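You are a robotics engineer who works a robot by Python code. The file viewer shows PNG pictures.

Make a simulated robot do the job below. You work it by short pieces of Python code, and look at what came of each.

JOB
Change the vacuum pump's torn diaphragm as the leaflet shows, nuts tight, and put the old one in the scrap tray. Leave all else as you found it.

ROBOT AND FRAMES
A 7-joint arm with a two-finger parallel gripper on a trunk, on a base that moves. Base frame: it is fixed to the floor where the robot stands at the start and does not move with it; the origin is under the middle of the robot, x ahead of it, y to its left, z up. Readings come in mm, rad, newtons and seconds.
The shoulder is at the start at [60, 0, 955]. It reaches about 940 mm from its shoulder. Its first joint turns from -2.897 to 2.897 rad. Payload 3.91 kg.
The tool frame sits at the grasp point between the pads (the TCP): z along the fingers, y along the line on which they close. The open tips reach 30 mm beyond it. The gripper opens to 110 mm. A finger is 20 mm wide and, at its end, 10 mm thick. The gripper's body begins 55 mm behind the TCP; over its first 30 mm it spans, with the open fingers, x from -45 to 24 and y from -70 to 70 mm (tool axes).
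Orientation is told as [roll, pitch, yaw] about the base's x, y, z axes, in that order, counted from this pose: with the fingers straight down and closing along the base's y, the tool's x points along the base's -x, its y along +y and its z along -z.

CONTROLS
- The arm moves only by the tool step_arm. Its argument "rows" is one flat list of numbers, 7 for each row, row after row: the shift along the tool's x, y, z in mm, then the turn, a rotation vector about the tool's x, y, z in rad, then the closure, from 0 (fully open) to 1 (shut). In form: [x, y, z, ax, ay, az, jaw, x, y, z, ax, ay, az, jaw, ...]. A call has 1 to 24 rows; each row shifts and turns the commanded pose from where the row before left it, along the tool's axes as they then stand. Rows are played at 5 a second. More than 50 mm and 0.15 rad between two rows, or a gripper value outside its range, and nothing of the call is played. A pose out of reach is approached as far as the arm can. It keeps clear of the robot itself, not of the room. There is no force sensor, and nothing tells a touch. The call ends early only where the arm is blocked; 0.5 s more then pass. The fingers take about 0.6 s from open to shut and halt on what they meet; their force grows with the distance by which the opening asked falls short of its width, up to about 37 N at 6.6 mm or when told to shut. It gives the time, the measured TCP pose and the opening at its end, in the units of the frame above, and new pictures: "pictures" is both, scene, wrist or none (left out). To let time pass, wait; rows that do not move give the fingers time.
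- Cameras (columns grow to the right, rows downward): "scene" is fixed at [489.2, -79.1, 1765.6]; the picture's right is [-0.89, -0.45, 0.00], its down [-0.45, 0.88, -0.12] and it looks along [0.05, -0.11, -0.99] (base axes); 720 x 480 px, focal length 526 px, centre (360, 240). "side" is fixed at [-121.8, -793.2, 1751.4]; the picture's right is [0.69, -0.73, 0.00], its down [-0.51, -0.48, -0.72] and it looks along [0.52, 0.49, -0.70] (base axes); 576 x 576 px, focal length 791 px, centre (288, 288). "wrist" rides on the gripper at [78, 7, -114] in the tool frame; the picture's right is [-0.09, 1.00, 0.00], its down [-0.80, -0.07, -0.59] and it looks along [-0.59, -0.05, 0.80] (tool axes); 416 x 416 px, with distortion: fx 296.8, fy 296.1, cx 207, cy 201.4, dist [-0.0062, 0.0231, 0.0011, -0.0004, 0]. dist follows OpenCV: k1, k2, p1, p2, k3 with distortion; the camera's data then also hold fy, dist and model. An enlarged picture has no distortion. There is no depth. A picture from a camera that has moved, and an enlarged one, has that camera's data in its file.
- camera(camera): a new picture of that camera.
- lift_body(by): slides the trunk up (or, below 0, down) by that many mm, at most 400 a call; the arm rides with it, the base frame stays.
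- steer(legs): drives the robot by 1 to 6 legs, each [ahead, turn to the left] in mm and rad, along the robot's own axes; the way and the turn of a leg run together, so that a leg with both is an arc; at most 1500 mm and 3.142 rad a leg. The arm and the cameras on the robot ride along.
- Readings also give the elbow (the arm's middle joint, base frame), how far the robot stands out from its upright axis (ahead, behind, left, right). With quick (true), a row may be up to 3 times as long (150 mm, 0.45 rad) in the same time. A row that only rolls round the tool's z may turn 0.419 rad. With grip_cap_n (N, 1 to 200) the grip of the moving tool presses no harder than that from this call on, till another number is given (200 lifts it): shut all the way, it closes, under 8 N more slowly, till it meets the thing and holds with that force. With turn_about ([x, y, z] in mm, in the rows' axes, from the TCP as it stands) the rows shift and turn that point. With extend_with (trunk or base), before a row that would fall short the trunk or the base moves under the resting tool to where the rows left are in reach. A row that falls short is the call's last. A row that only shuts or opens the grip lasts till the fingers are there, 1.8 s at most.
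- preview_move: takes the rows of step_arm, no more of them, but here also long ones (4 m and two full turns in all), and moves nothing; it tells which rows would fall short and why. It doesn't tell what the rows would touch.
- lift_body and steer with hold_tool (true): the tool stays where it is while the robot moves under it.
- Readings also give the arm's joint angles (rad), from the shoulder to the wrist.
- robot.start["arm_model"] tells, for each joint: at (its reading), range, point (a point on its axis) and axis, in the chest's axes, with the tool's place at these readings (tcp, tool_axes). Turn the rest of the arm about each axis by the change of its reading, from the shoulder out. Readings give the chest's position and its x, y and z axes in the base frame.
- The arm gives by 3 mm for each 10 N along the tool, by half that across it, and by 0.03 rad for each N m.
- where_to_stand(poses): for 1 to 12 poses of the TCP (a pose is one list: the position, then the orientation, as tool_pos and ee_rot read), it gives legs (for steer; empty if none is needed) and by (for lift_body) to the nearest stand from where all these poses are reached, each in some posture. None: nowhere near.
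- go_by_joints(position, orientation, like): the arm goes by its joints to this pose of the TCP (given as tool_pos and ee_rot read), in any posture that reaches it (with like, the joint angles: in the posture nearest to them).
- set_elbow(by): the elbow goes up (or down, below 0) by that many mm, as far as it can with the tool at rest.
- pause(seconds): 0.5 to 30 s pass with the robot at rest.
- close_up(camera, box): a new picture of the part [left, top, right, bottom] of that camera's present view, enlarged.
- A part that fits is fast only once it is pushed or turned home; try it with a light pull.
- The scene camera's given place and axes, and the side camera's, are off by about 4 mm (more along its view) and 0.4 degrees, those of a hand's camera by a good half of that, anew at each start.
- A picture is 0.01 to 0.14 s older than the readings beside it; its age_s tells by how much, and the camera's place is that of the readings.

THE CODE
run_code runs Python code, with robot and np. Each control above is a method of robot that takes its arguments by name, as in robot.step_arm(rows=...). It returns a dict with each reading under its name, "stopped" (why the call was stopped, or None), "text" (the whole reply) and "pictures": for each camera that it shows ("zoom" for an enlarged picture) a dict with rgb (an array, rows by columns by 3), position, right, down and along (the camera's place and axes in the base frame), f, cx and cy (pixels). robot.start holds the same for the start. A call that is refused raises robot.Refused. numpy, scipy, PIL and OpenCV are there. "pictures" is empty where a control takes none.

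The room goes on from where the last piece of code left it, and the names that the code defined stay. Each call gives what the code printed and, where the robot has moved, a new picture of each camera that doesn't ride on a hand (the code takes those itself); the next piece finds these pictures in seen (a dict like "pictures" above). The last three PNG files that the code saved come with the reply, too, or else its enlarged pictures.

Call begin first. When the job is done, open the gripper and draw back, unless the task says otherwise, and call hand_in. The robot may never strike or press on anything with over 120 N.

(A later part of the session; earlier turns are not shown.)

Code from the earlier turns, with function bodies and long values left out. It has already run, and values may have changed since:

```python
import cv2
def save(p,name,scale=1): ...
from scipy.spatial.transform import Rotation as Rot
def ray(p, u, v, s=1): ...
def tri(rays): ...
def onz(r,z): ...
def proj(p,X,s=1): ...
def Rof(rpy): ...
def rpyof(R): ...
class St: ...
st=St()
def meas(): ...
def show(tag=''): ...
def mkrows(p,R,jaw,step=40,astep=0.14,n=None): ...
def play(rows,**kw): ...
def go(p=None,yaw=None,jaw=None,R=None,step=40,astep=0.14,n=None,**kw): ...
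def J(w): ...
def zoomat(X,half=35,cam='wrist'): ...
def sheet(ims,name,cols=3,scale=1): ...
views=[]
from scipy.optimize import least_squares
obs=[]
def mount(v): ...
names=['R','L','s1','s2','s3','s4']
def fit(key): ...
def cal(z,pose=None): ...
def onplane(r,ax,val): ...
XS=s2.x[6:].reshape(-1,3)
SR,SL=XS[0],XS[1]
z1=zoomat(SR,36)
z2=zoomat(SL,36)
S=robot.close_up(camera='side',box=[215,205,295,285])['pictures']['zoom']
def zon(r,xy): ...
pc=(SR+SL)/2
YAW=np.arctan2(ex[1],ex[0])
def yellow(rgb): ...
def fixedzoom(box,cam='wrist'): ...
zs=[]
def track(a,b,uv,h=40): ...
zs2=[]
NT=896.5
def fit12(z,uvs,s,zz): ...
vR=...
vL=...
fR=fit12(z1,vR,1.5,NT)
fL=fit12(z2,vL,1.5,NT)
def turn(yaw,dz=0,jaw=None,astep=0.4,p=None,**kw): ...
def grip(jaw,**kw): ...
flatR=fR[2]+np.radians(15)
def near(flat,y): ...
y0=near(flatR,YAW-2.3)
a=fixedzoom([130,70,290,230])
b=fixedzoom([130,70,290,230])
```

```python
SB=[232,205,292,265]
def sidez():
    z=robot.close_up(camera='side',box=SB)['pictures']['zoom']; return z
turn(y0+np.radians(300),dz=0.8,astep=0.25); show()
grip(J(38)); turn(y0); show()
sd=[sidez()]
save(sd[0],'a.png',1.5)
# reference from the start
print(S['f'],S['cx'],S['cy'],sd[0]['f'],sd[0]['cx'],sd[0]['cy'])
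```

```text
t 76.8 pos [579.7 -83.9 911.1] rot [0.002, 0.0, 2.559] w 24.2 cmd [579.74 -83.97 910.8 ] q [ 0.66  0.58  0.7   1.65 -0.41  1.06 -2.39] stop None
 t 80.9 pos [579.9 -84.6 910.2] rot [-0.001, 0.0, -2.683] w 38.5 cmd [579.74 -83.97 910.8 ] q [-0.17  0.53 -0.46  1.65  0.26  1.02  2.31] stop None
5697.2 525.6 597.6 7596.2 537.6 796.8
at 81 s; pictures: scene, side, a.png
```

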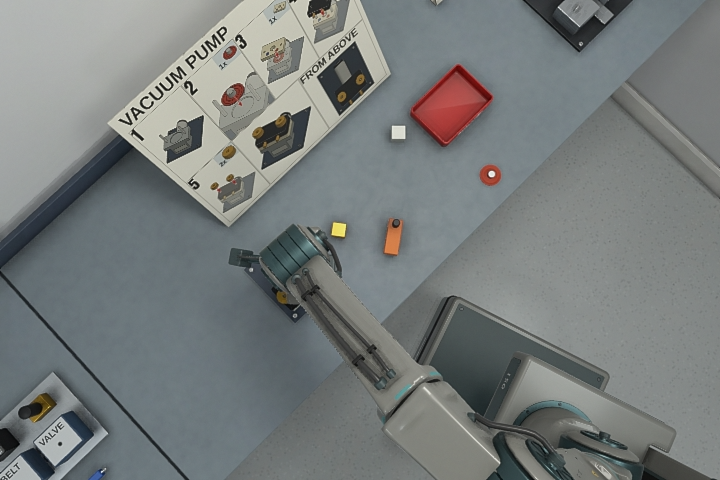

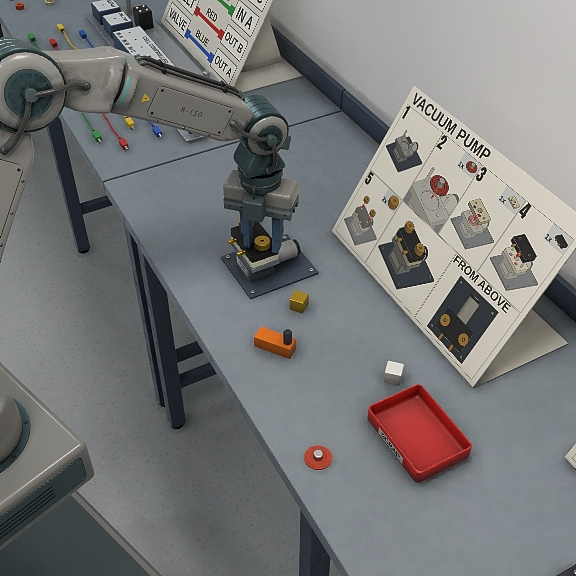

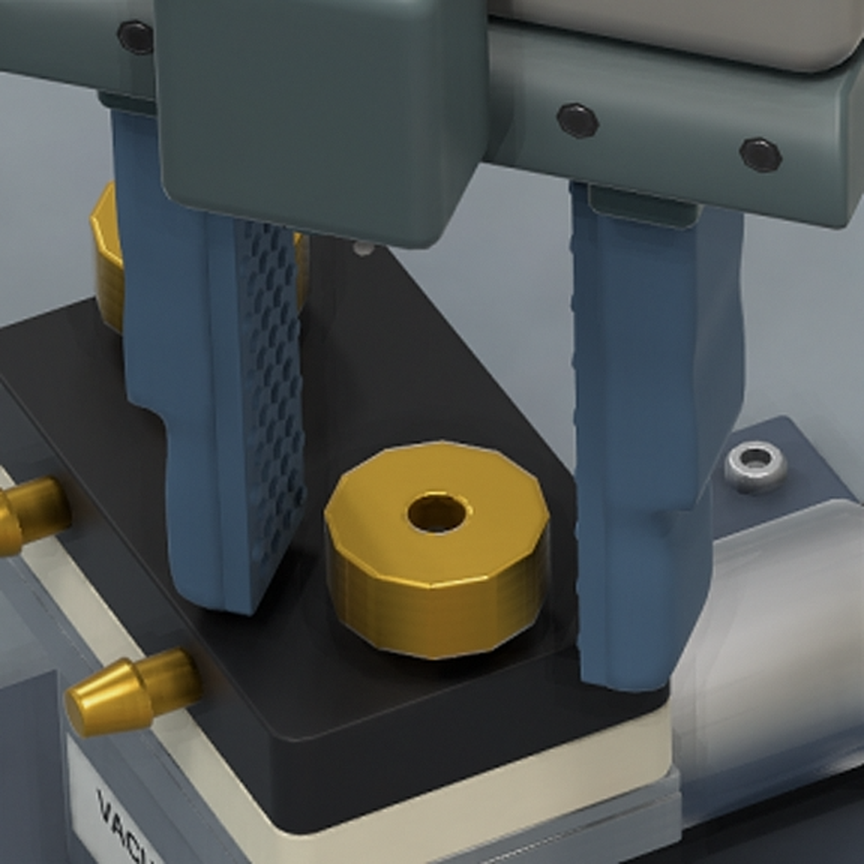

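```python
Sref=dict(S)
# resample the first side picture to the SB frame
k=sd[0]['f']/S['f']; M=np.array([[k,0,sd[0]['cx']-k*S['cx']],[0,k,sd[0]['cy']-k*S['cy']]])
ref={'rgb':cv2.warpAffine(S['rgb'],M,(576,576),flags=cv2.INTER_CUBIC)}
uvR=M@np.array([683/2-.25,517/2-.25,1]); uvL=M@np.array([444/2-.25,217/2-.25,1])
def ppm(X): return (proj(sd[0],X)-proj(sd[0],np.array(X)+[0,0,1]))[1]
def track_l(a,b,uv,h=30,sx=10,up=90,dn=15):
    A=cv2.cvtColor(a['rgb'],cv2.COLOR_RGB2GRAY);B=cv2.cvtColor(b['rgb'],cv2.COLOR_RGB2GRAY)
    t=cv2.getRectSubPix(A,(2*h+1,2*h+1),tuple(map(float,uv))); m=cv2.matchTemplate(B,t,cv2.TM_CCOEFF_NORMED)
    u0,v0=int(uv[0])-h,int(uv[1])-h; mm=np.full_like(m,-1); sl=np.s_[max(1,v0-up):v0+dn,u0-sx:u0+sx]; mm[sl]=m[sl]
    _,mx,_,(x,y)=cv2.minMaxLoc(mm)
    def pk(a,b,c): return 0.5*(a-c)/(a-2*b+c)
    return np.array([x+h+pk(*m[y,x-1:x+2]),y+h+pk(*m[y-1:y+2,x])]),mx
def rise(which,z=None):
    z=z or sidez(); sd.append(z); uv0,X=(uvR,SR) if which=='R' else (uvL,SL)
    uv,mx=track_l(ref,z,uv0); return round((uv0[1]-uv[1])/ppm(X),2),round(uv[0]-uv0[0],1),round(mx,2)
print(rise('R',sd[0]))
totR=300
for i in range(4):
    h=rise('R')[0]
    go([SR[0],SR[1],910+h],n=1); grip(1); w=st.r['width']
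    turn(y0+np.radians(300),dz=0.8,astep=0.3); w2=st.r['width']; totR+=300
    grip(J(38)); turn(y0); print(totR,w,w2,rise('R'))
save(sd[-1],'a.png',1.5)
```

```text
(np.float64(0.72), np.float64(0.2), 0.97)
600 24.4 24.4 (np.float64(1.55), np.float64(0.0), 0.97)
900 24.6 24.6 (np.float64(2.39), np.float64(-0.0), 0.98)
1200 24.4 24.4 (np.float64(3.23), np.float64(-0.1), 0.97)
1500 24.2 24.2 (np.float64(4.22), np.float64(0.6), 0.97)
at 118 s; pictures: scene, side, a.png
```

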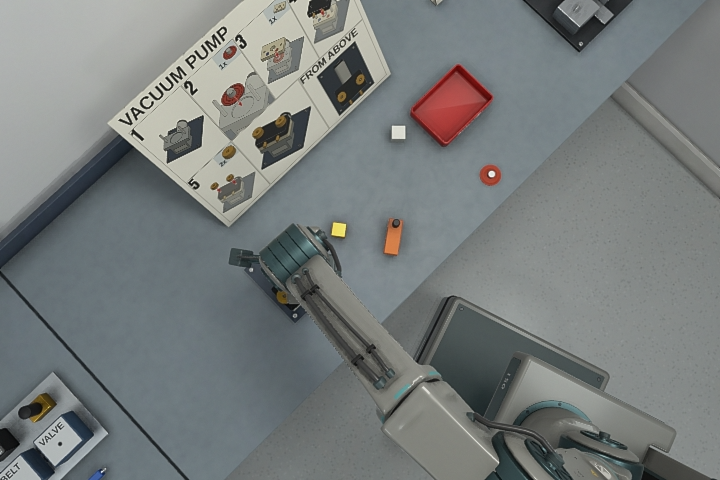

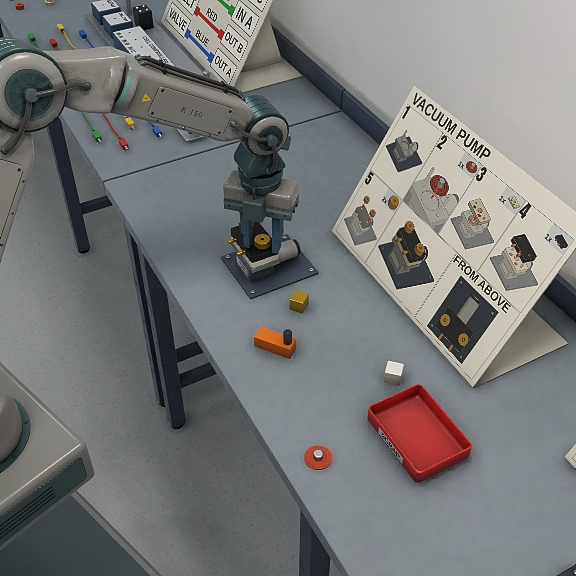

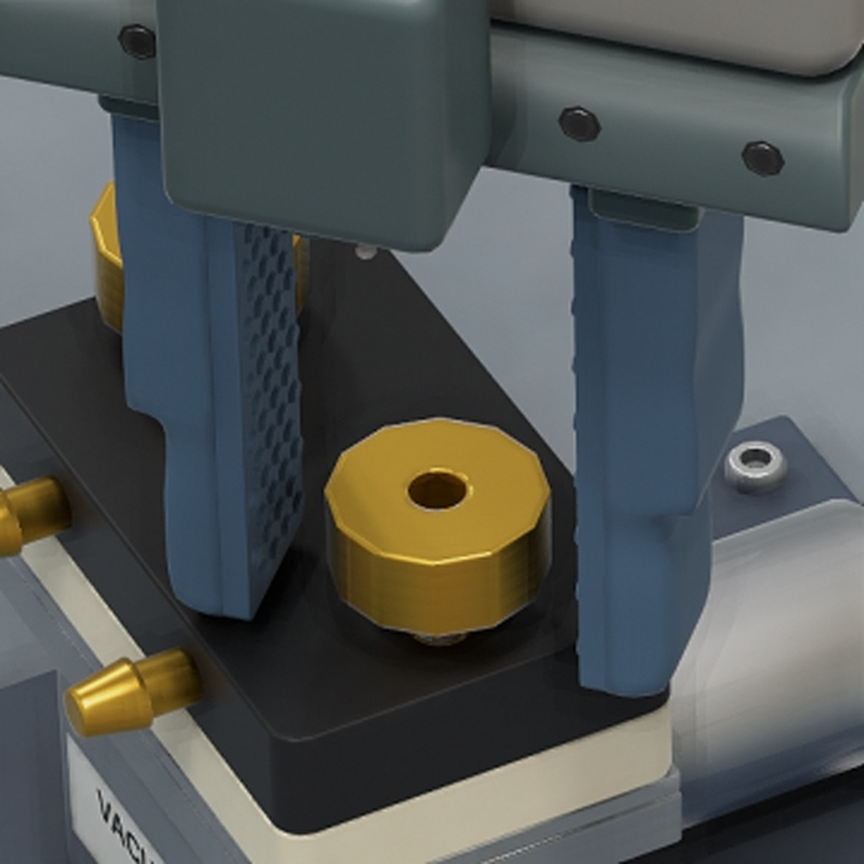

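```python
show(); print(st.r['text'])
save(robot.close_up(camera='side',box=[248,230,278,260])['pictures']['zoom'],'a.png',1.5)
b=fixedzoom([130,70,290,230]); save(b,'b.png',2)
sheet(sd[0:1]+sd[-6:],'c.png',4,0.6)
```

```text
t 118.3 pos [580.2 -84.5 911.2] rot [-0.002, -0.002, -2.677] w 38.4 cmd [579.74 -83.97 914.03] q [-0.17  0.53 -0.46  1.65  0.26  1.03  2.31] stop None
clock: 118.3
tool_pos: [580.2, -84.5, 911.2]
ee_rot: [-0.002, -0.002, -2.677]
width: 38.4
joint angles: [-0.173, 0.529, -0.459, 1.649, 0.264, 1.028, 2.306]
elbow: [279.0, 21.9, 1266.1]
joints allow a turn about the tool's z of: [1.222, -6.283]
trunk travel left (down, up): [-400.0, 210.0]
robot x, y, heading: [-0.2, 2.8, 0.002]
stands out: [679.0, 250.0, 258.0, 258.0]
chest position: [-0.2, -0.3, 953.8]
chest axes: [[1.0, 0.0, 0.0], [0.0, 1.0, -0.0001], [0.0, 0.0001, 1.0]]
at 118 s; pictures: a.png, b.png, c.png
```

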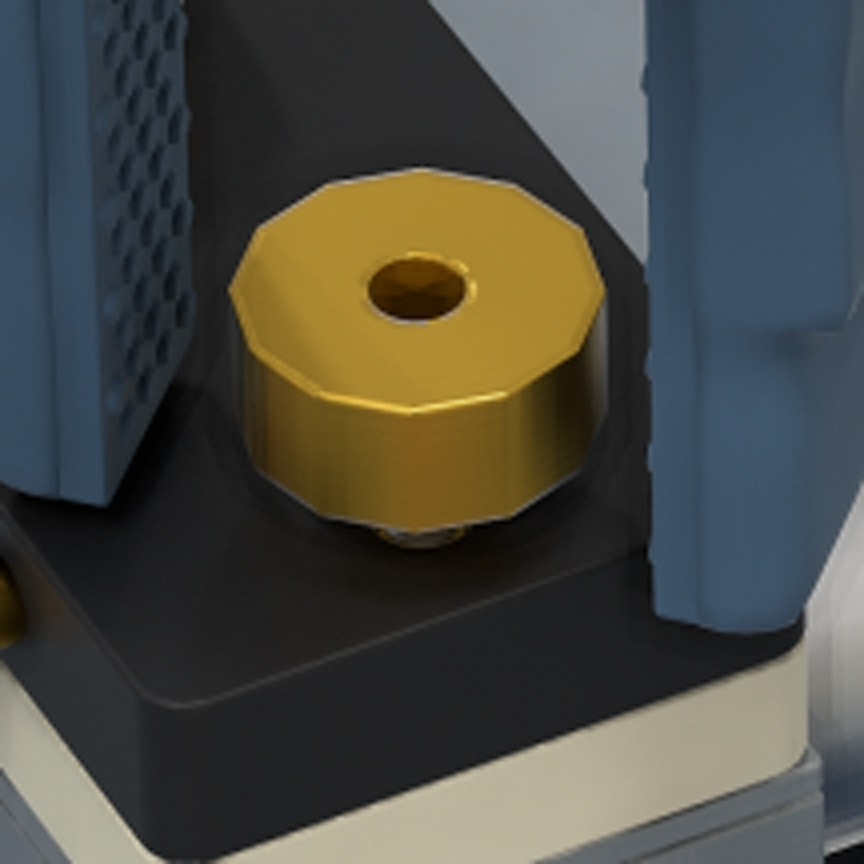

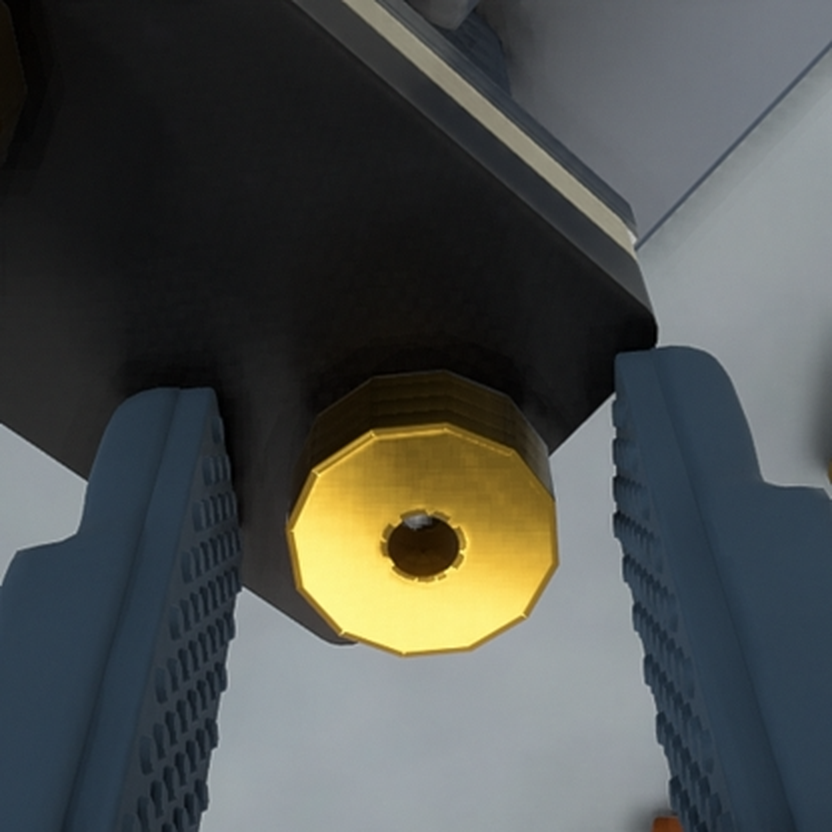

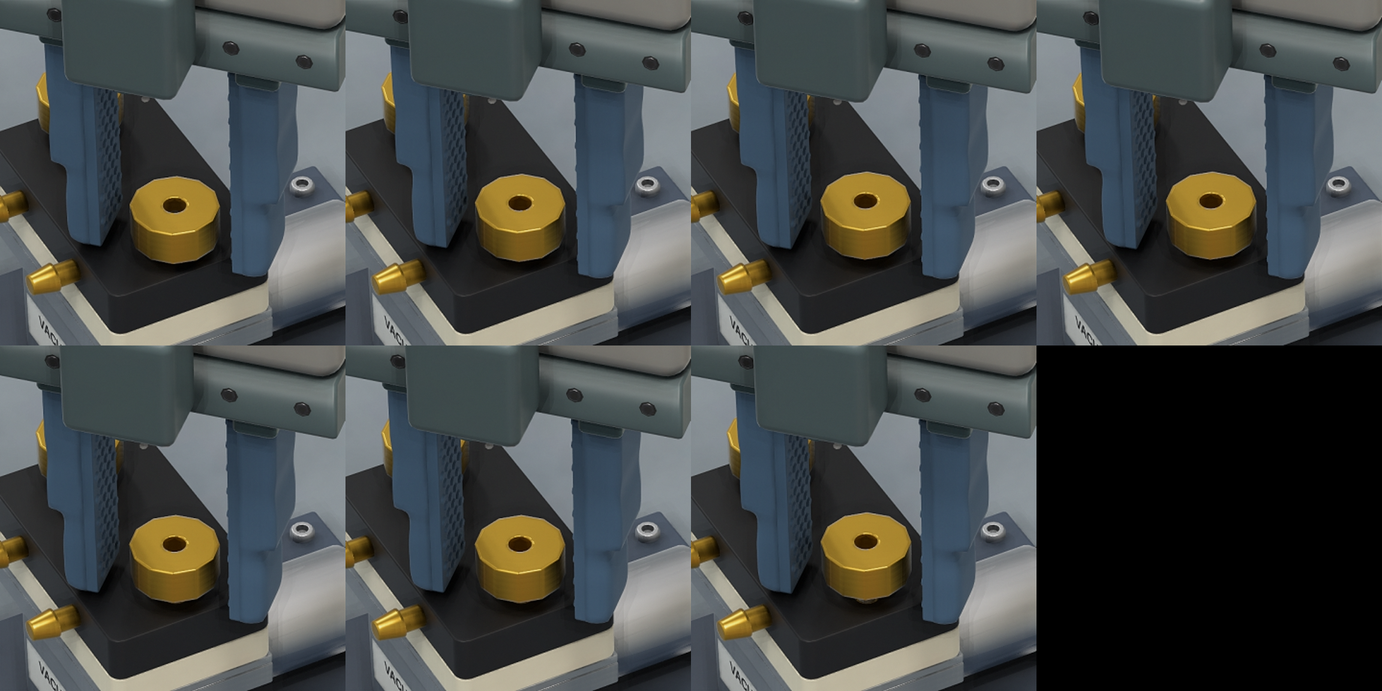

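```python
go(st.p+[0,0,30],step=15); show()
turn(y0+1.2,dz=0.2,astep=0.3); show()
for i in range(4):
    turn(y0,dz=0.4,astep=0.3); turn(y0+1.2,dz=0.4,astep=0.3); show()
for i in range(2):
    turn(y0,dz=1.6,astep=0.14); turn(y0+1.2,dz=1.6,astep=0.14); show()
```

```text
t 119.1 pos [579.  -85.  939.5] rot [0.0, 0.0, -2.677] w 38.4 cmd [579.74 -83.97 944.03] q [-0.18  0.49 -0.47  1.61  0.24  1.09  2.32] stop None
 t 120.5 pos [581.4 -83.6 940.3] rot [0.001, -0.004, -1.47] w 38.4 cmd [579.74 -83.97 944.23] q [-0.01  0.46 -0.22  1.61  0.11  1.08  1.22] stop None
 t 122.9 pos [580.2 -84.1 942.2] rot [0.002, -0.003, -1.469] w 38.4 cmd [579.74 -83.97 945.03] q [-0.01  0.46 -0.23  1.61  0.11  1.08  1.22] stop None
 t 125.4 pos [579.3 -86.  942.1] rot [0.0, -0.002, -1.469] w 38.4 cmd [579.74 -83.97 945.83] q [-0.02  0.46 -0.24  1.61  0.12  1.08  1.21] stop None
 t 127.8 pos [579.  -85.4 943.8] rot [0.002, -0.006, -1.472] w 38.4 cmd [579.74 -83.97 946.63] q [ 0.    0.46 -0.22  1.61  0.1   1.08  1.23] stop None
 t 130.4 pos [580.7 -84.4 944.6] rot [0.003, -0.004, -1.476] w 38.4 cmd [579.74 -83.97 947.43] q [-0.01  0.46 -0.23  1.61  0.11  1.08  1.23] stop None
 t 134.9 pos [579.1 -84.4 948.2] rot [0.0, 0.002, -1.475] w 38.4 cmd [579.74 -83.97 950.63] q [-0.01  0.46 -0.24  1.6   0.12  1.1   1.22] stop None
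 t 139.4 pos [579.4 -83.9 951.9] rot [0.004, -0.002, -1.474] w 38.4 cmd [579.74 -83.97 953.83] q [-0.01  0.45 -0.22  1.6   0.11  1.1   1.23] stop None
at 139 s; pictures: scene, side
```

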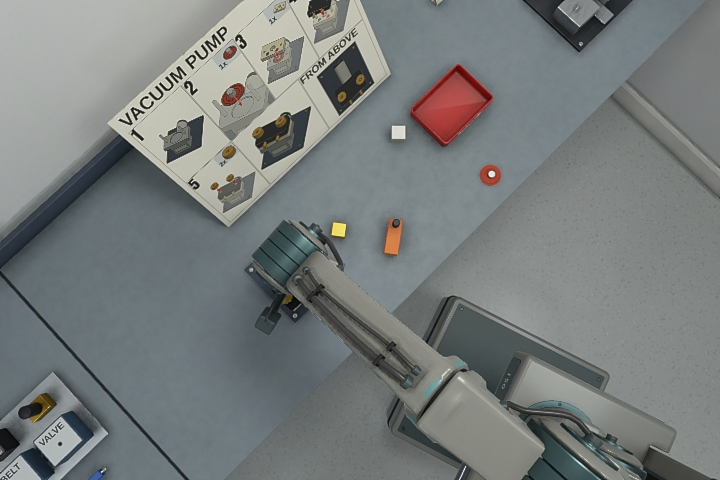

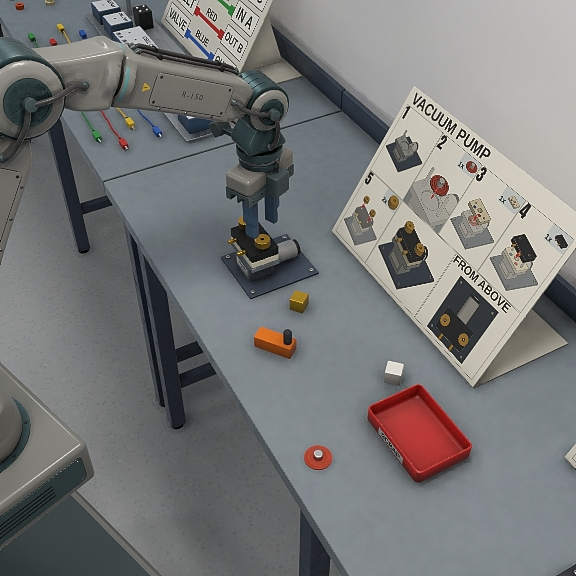

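```python
go([588,-56,965]); turn(YAW); 
for i in range(6):
    go([588,-56,975 if i%2==0 else 965],n=1); 
    if i%2: 
        V=fixedzoom([120,20,300,200])
        out=[]
        for n in ['L','s1','s2','s3','s4']:
            uv=[o for o in obs if o[0]==1 and o[1]==n][0][2:]
            k=V['f']/views[1]['f']; pred=(np.array(uv)-[views[1]['cx'],views[1]['cy']])*k+[V['cx'],V['cy']]
            t,mx=track_l(views[1],V,uv,h=14,sx=40,up=40,dn=40); out.append((n,t))
        def res(d): 
            c=cal(V,(st.p+d,st.R)); return np.concatenate([proj(c,XS[names.index(n)])-t for n,t in out])
        s=least_squares(res,np.zeros(3)); print('  vision offset',s.x,np.abs(s.fun).max())
    print(np.array(st.r['tool_pos'])-st.p, st.r['chest position'], st.r['trunk travel left (down, up)'])
sheet([views[1],V],'a.png',2)
```

```text
[ 0.  -0.7 -1.3] [-0.2, -0.3, 954.4] [-400.0, 210.0]
  vision offset [-2.35 -2.07 12.5 ] 27.76834807212515
[-1.2 -0.1 -0.5] [-0.3, -0.3, 954.4] [-400.0, 210.0]
[-0.1 -1.3 -0.9] [-0.1, -0.4, 954.4] [-400.0, 210.0]
  vision offset [-1.74 -2.8  11.24] 27.254414909027275
[ 0.6 -1.1 -2.8] [-0.3, -0.3, 954.4] [-400.0, 210.0]
[ 1.5 -0.7 -2.7] [-0.1, -0.3, 954.4] [-400.0, 210.0]
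  vision offset [-2.33 -1.84 11.8 ] 28.056852216434095
[ 0.6 -0.3 -3. ] [-0.2, -0.3, 954.4] [-400.0, 210.0]
at 145 s; pictures: scene, side, a.png
```

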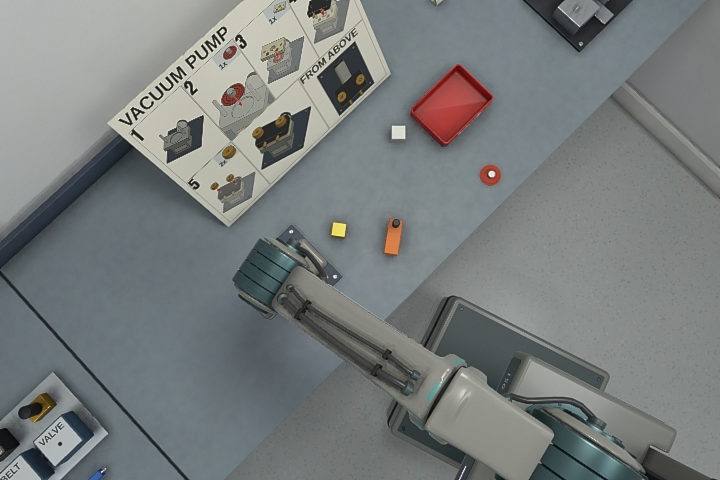

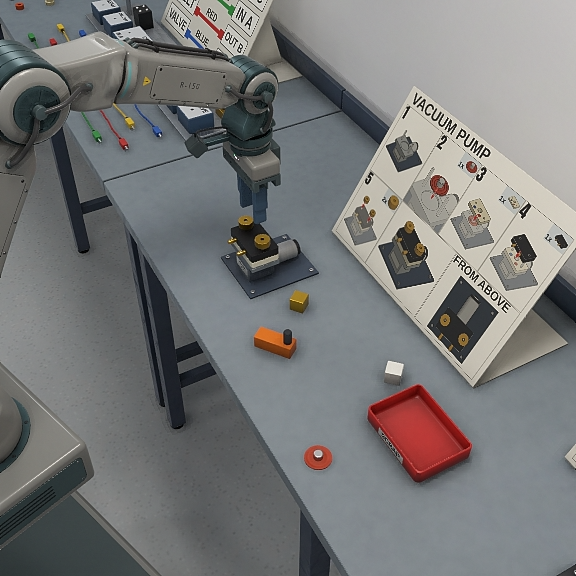

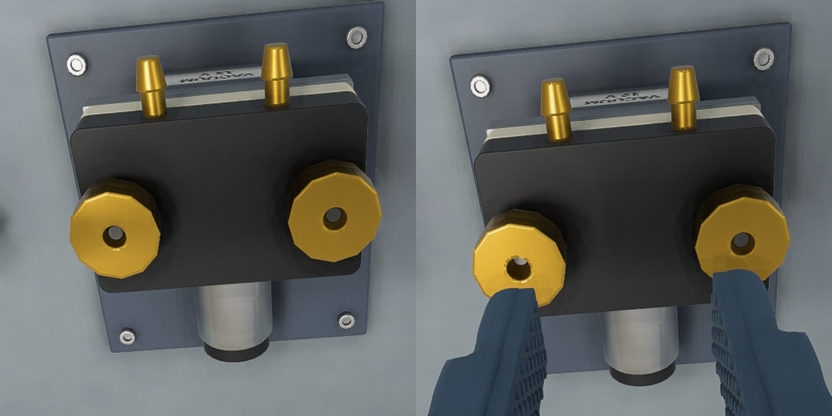

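```python
BIAS=np.array([-0.1,-0.75,0.55])
def sync(n=6,amp=4,quiet=False):
    p0=st.p.copy(); ds=[]
    for i in range(n):
        go(p0+[0,0,amp if i%2==0 else 0],n=1); ds.append(np.array(st.r['tool_pos'])-st.p-BIAS)
    d=np.mean(ds,0)
    if not quiet: print('sync',d,'sd',np.std(ds,0),'chest',st.r['chest position'][2])
    d[:2]=np.where(np.abs(d[:2])>0.7,d[:2],0)
    st.p=st.p+d; go(p0,n=1); return d
def visoff():
    V=fixedzoom([120,20,300,200]); out=[]
    for n in ['L','s1','s2','s3','s4']:
        uv=[o for o in obs if o[0]==1 and o[1]==n][0][2:]
        t,mx=track_l(views[1],V,uv,h=14,sx=40,up=40,dn=40)
        if mx>0.9: out.append((n,t))
    def res(d): 
        c=cal(V,(st.p+d,st.R)); return np.concatenate([proj(c,XS[names.index(n)])-t for n,t in out])
    s=least_squares(res,np.zeros(3)); print('  vision offset',s.x,np.abs(s.fun).max(),[n for n,t in out])
grip(0); visoff(); sync(8); visoff(); sync(8); visoff()
```

```text
vision offset [ 0.97  0.48 -3.51] 1.4202065475932386 ['L', 's1', 's2', 's3', 's4']
sync [ 0.2   0.47 -3.16] sd [0.52 0.61 0.64] chest 954.4
  vision offset [ 0.74  0.53 -1.96] 1.352690951763634 ['L', 's1', 's2', 's3', 's4']
sync [-0.39  0.34 -0.01] sd [0.54 0.49 0.88] chest 954.4
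  vision offset [ 0.54  0.87 -0.18] 1.3236947302973476 ['L', 's1', 's2', 's3', 's4']
at 156 s; pictures: scene, side, 264_zoom.png, 274_zoom.png, 284_zoom.png
```

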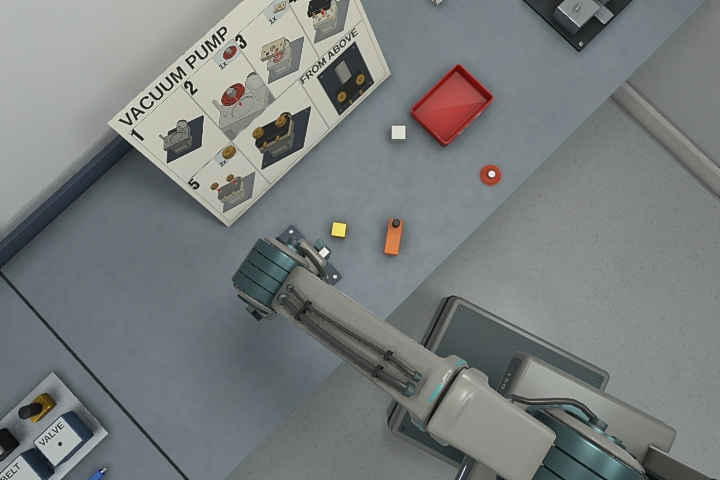

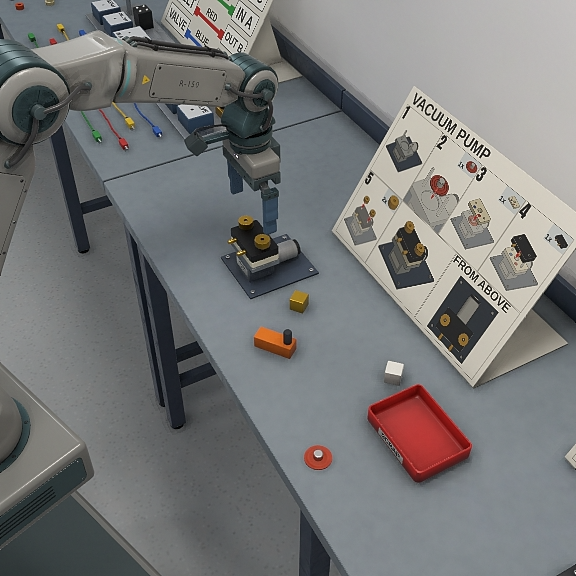

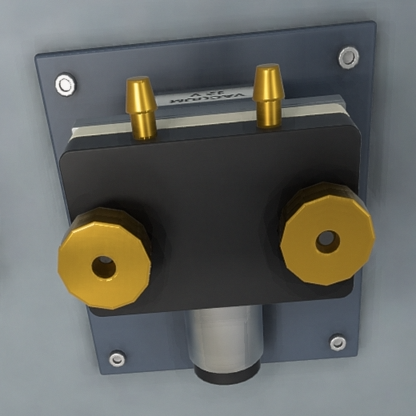

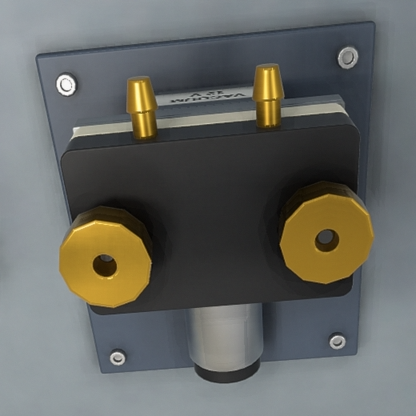

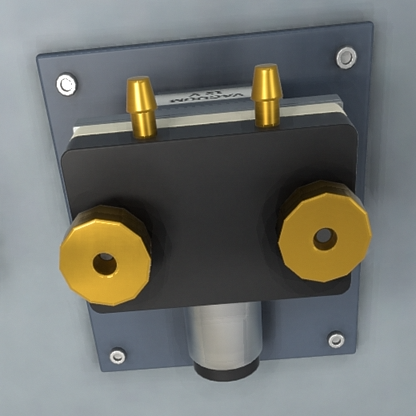

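```python
def path(poses,jaw,**kw):
    # poses: list of (p,R); rows are rounded, remainder carried
    p,R=st.p.copy(),st.R.copy(); rows=[]
    for P,Q in poses:
        d=np.round(R.T@(np.array(P,float)-p),1); rv=np.round(Rot.from_matrix(R.T@Q).as_rotvec(),3)
        rows.append([*d,*rv,jaw]); p=p+R@d; R=R@Rot.from_rotvec(rv).as_matrix()
    return play(rows,**kw)
def go(p=None,yaw=None,jaw=None,step=40,astep=0.14,n=None,**kw):
    p=st.p.copy() if p is None else np.array(p,float)
    if yaw is None: yaw=st.yaw
    if jaw is None: jaw=st.jaw
    if n is None: n=max(1,int(np.ceil(max(np.linalg.norm(p-st.p)/step,abs(yaw-st.yaw)/astep)-1e-9)))
    r=path([(st.p+(p-st.p)*(i+1)/n,Rof([0,0,st.yaw+(yaw-st.yaw)*(i+1)/n])) for i in range(n)],jaw,**kw); st.yaw=yaw; return r
def turn(yaw,dz=0,jaw=None,astep=0.4,**kw):
    if jaw is None: jaw=st.jaw
    if dz!=0: return go(st.p+[0,0,dz],yaw,jaw,astep=min(astep,0.145),**kw)
    d=yaw-st.yaw; n=max(1,int(np.ceil(abs(d)/astep)))
    cur=Rot.from_matrix(Rof([0,0,st.yaw]).T@st.R).as_rotvec()[2]
    c=np.round(np.linspace(0,-d-cur,n+1),3)
    r=play([[0,0,0,0,0,round(x,3),jaw] for x in np.diff(c)],**kw); st.yaw=yaw; return r
RB=np.array([-2.13,-1.91,0.36])*1e-3
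def sync(n=6,amp=4,quiet=False):
    p0=st.p.copy(); ds=[];rs=[]
    for i in range(n):
        go(p0+[0,0,amp if i%2==0 else 0],n=1); p,R=meas(); ds.append(p-st.p-BIAS); rs.append(Rot.from_matrix(R@st.R.T).as_rotvec()-RB)
    d=np.mean(ds,0); r=np.mean(rs,0)
    if not quiet: print('sync',d,'sd',np.std(ds,0),'rot',r*1000,np.std(rs,0)*1000)
    d=np.where(np.abs(d)>0.7,d,0); r=np.where(np.abs(r)>0.003,r,0)
    st.p=st.p+d; st.R=Rot.from_rotvec(r).as_matrix()@st.R; go(p0,n=1); return d
sync(10); visoff()
grip(J(38)); go([SR[0],SR[1],945]); turn(y0); go([SR[0],SR[1],914.2],step=15); show(); print(rise('R'))
def ustroke(which,XY,y0,ang=300,pull=2.5):
    h=rise(which)[0]
    go([XY[0],XY[1],910+h],n=1); grip(1); w=st.r['width']
    turn(y0+np.radians(ang),dz=ang/360.); 
    za=st.r['tool_pos'][2]; A=fixedzoom([130,70,290,230])
    go(st.p+[0,0,pull],n=1); st.r=robot.pause(seconds=0.5); zb=st.r['tool_pos'][2]; B=fixedzoom([130,70,290,230])
    d=np.abs(cv2.GaussianBlur(A['rgb'].astype(np.float32)-B['rgb'],(0,0),2)).mean()
    print('h',h,'w',w,st.r['width'],'pull',za,zb,'imgdiff',round(float(d),2))
    return A,B
A,B=ustroke('R',SR,y0); totR+=300; sheet([A,B],'a.png',2,1.5); save(sidez(),'b.png',1.5)
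```

```text
sync [ 0.08 -0.05  0.45] sd [0.8  0.55 0.69] rot [ 1.82 -2.2  -0.79] [0. 0. 0.]
  vision offset [ 1.03  0.2  -0.69] 1.388625923587142 ['L', 's1', 's2', 's3', 's4']
 t 165.8 pos [579.9 -85.4 916. ] rot [0.002, 0.003, -2.674] w 38.1 cmd [579.69 -83.98 914.2 ] q [-0.17  0.52 -0.46  1.65  0.26  1.03  2.31] stop None
(np.float64(4.21), np.float64(0.6), 0.97)
h 4.22 w 24.6 24.6 pull 916.3 917.2 imgdiff 10.27
at 176 s; pictures: scene, side, a.png, b.png
```

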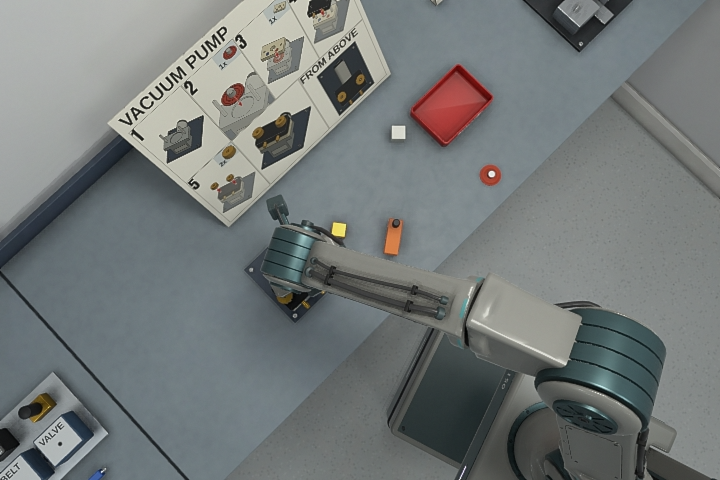

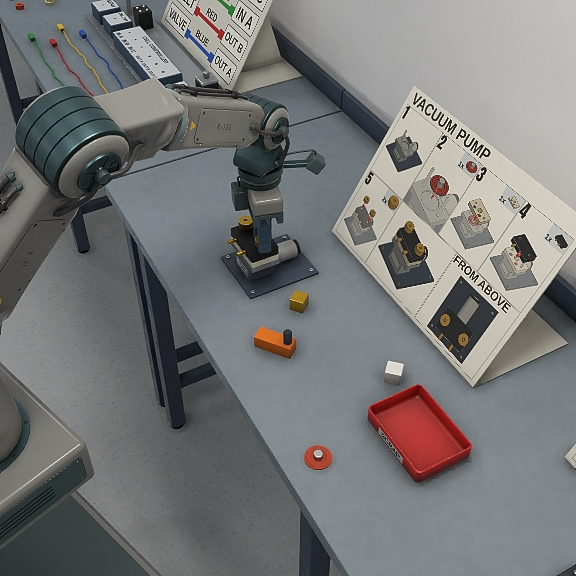

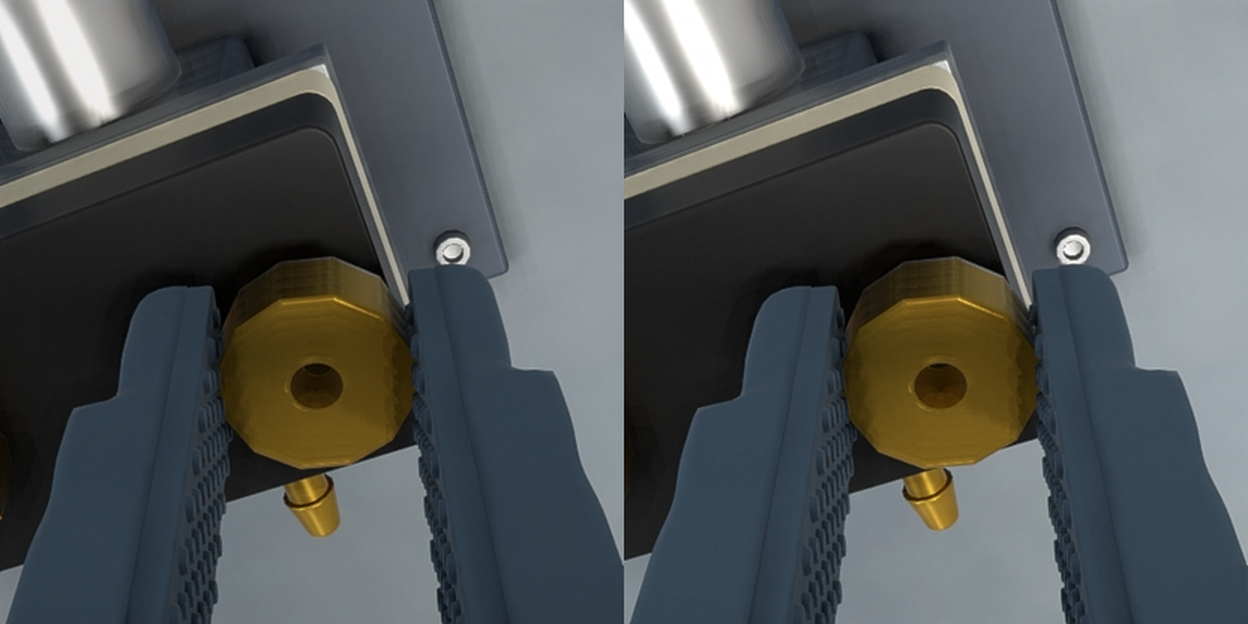

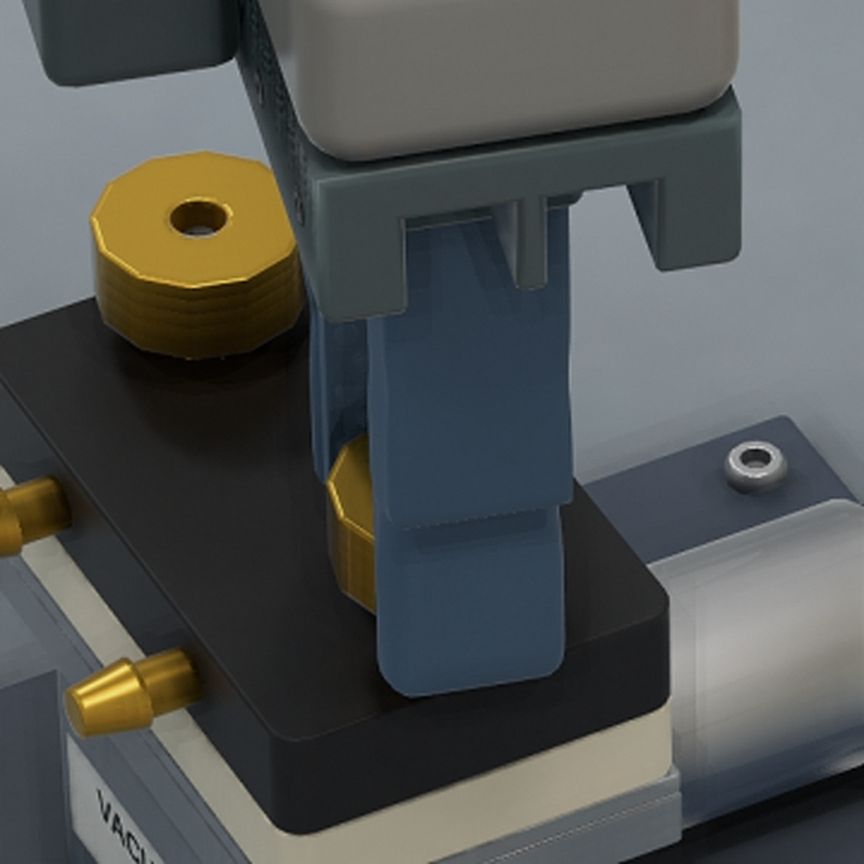

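```python
sA=sidez()
go(st.p+[0,0,3],n=1); st.r=robot.pause(seconds=0.5); show(); Cc=fixedzoom([130,70,290,230]); sB=sidez()
print(track(A,B,(212,345),20),track(A,Cc,(212,345),20), track(sA,sB,(300,230),40))
sheet([B,Cc],'a.png',2,1.5); sheet([sA,sB],'b.png',2)
```

```text
t 177.0 pos [580.1 -84.6 919.6] rot [-0.002, -0.002, 2.56] w 24.6 cmd [579.69 -83.98 920.5 ] q [ 0.65  0.57  0.69  1.64 -0.4   1.07 -2.41] stop None
[208.31 340.63] [207.68 334.64] [299.78 216.85]
at 177 s; pictures: scene, side, a.png, b.png
```

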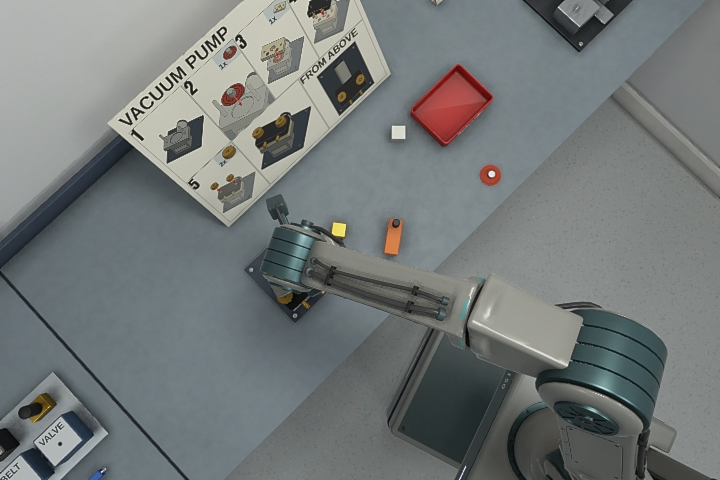

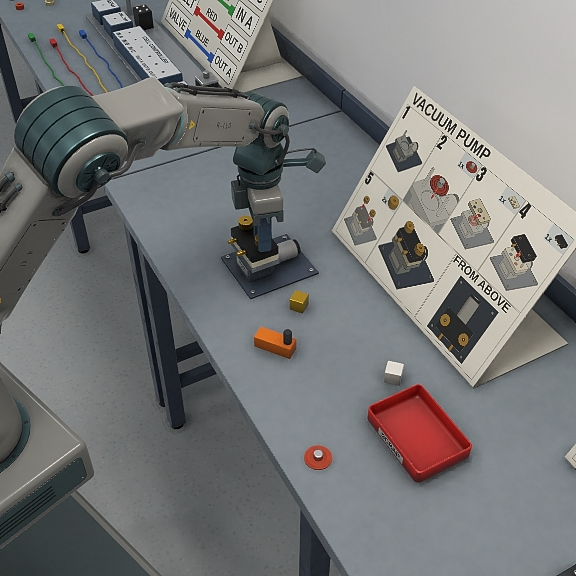

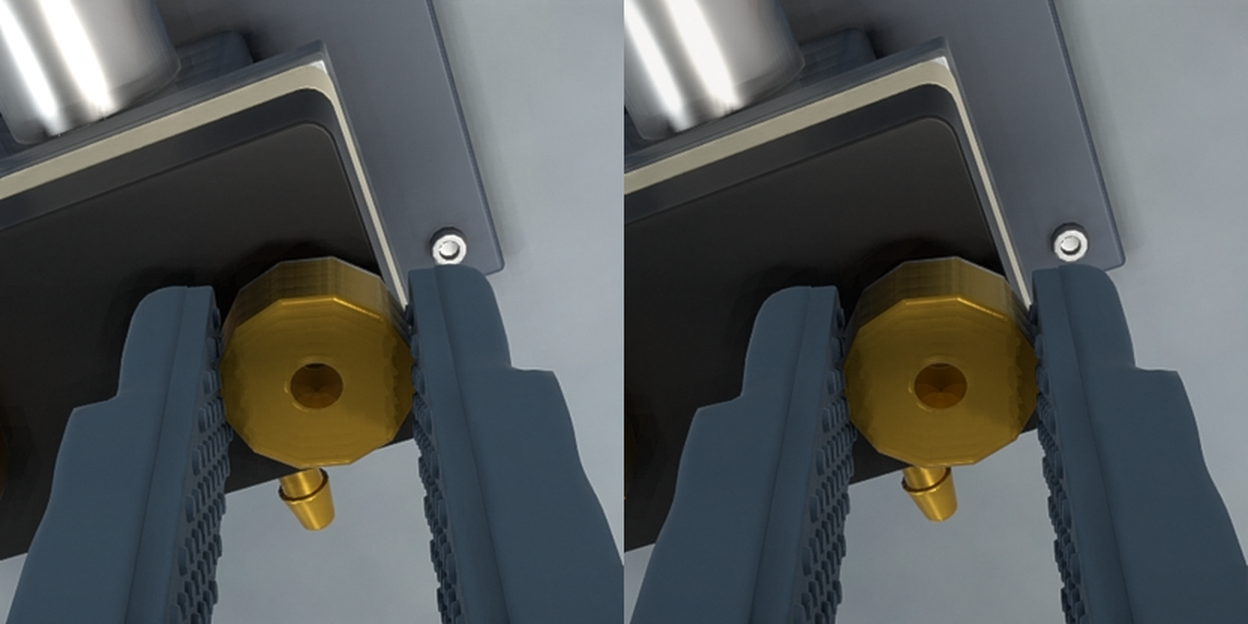

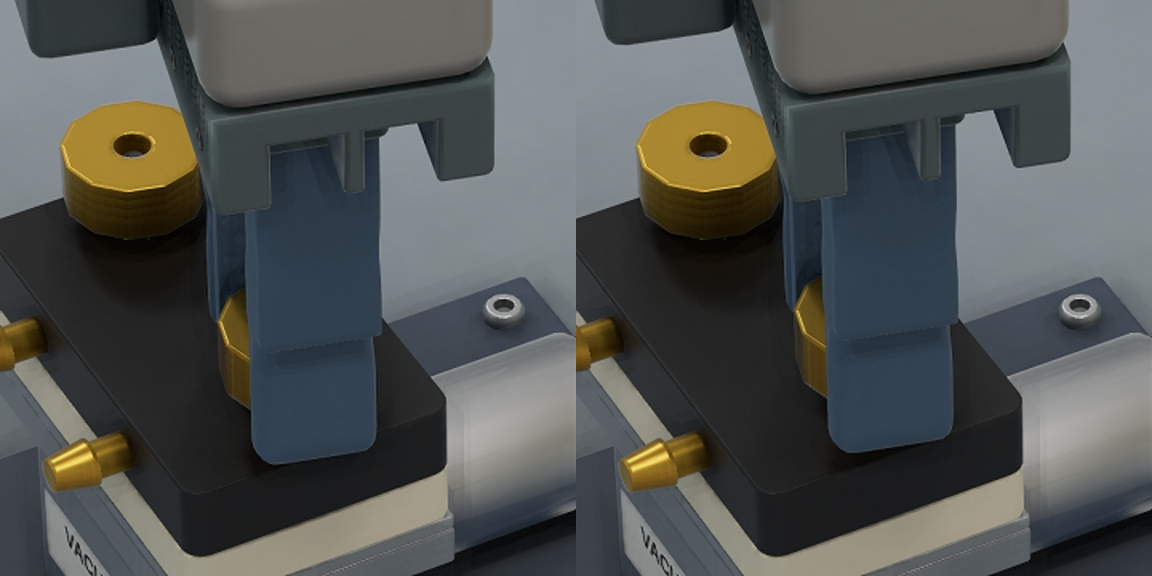

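```python
go([SR[0],SR[1],935],step=6); go([SR[0],SR[1],960]); turn(y0+np.radians(30)); show()
save(robot.close_up(camera='side',box=[222,185,302,265])['pictures']['zoom'],'a.png',2)
turn(YAW)
save(fixedzoom([130,60,290,220]),'b.png',2)
```

```text
t 181.5 pos [580.1 -84.2 962.3] rot [0.002, -0.002, -2.149] w 24.6 cmd [579.69 -83.98 960.  ] q [-0.03  0.45 -0.26  1.58  0.12  1.13  1.9 ] stop None
at 183 s; pictures: scene, side, a.png, b.png
```

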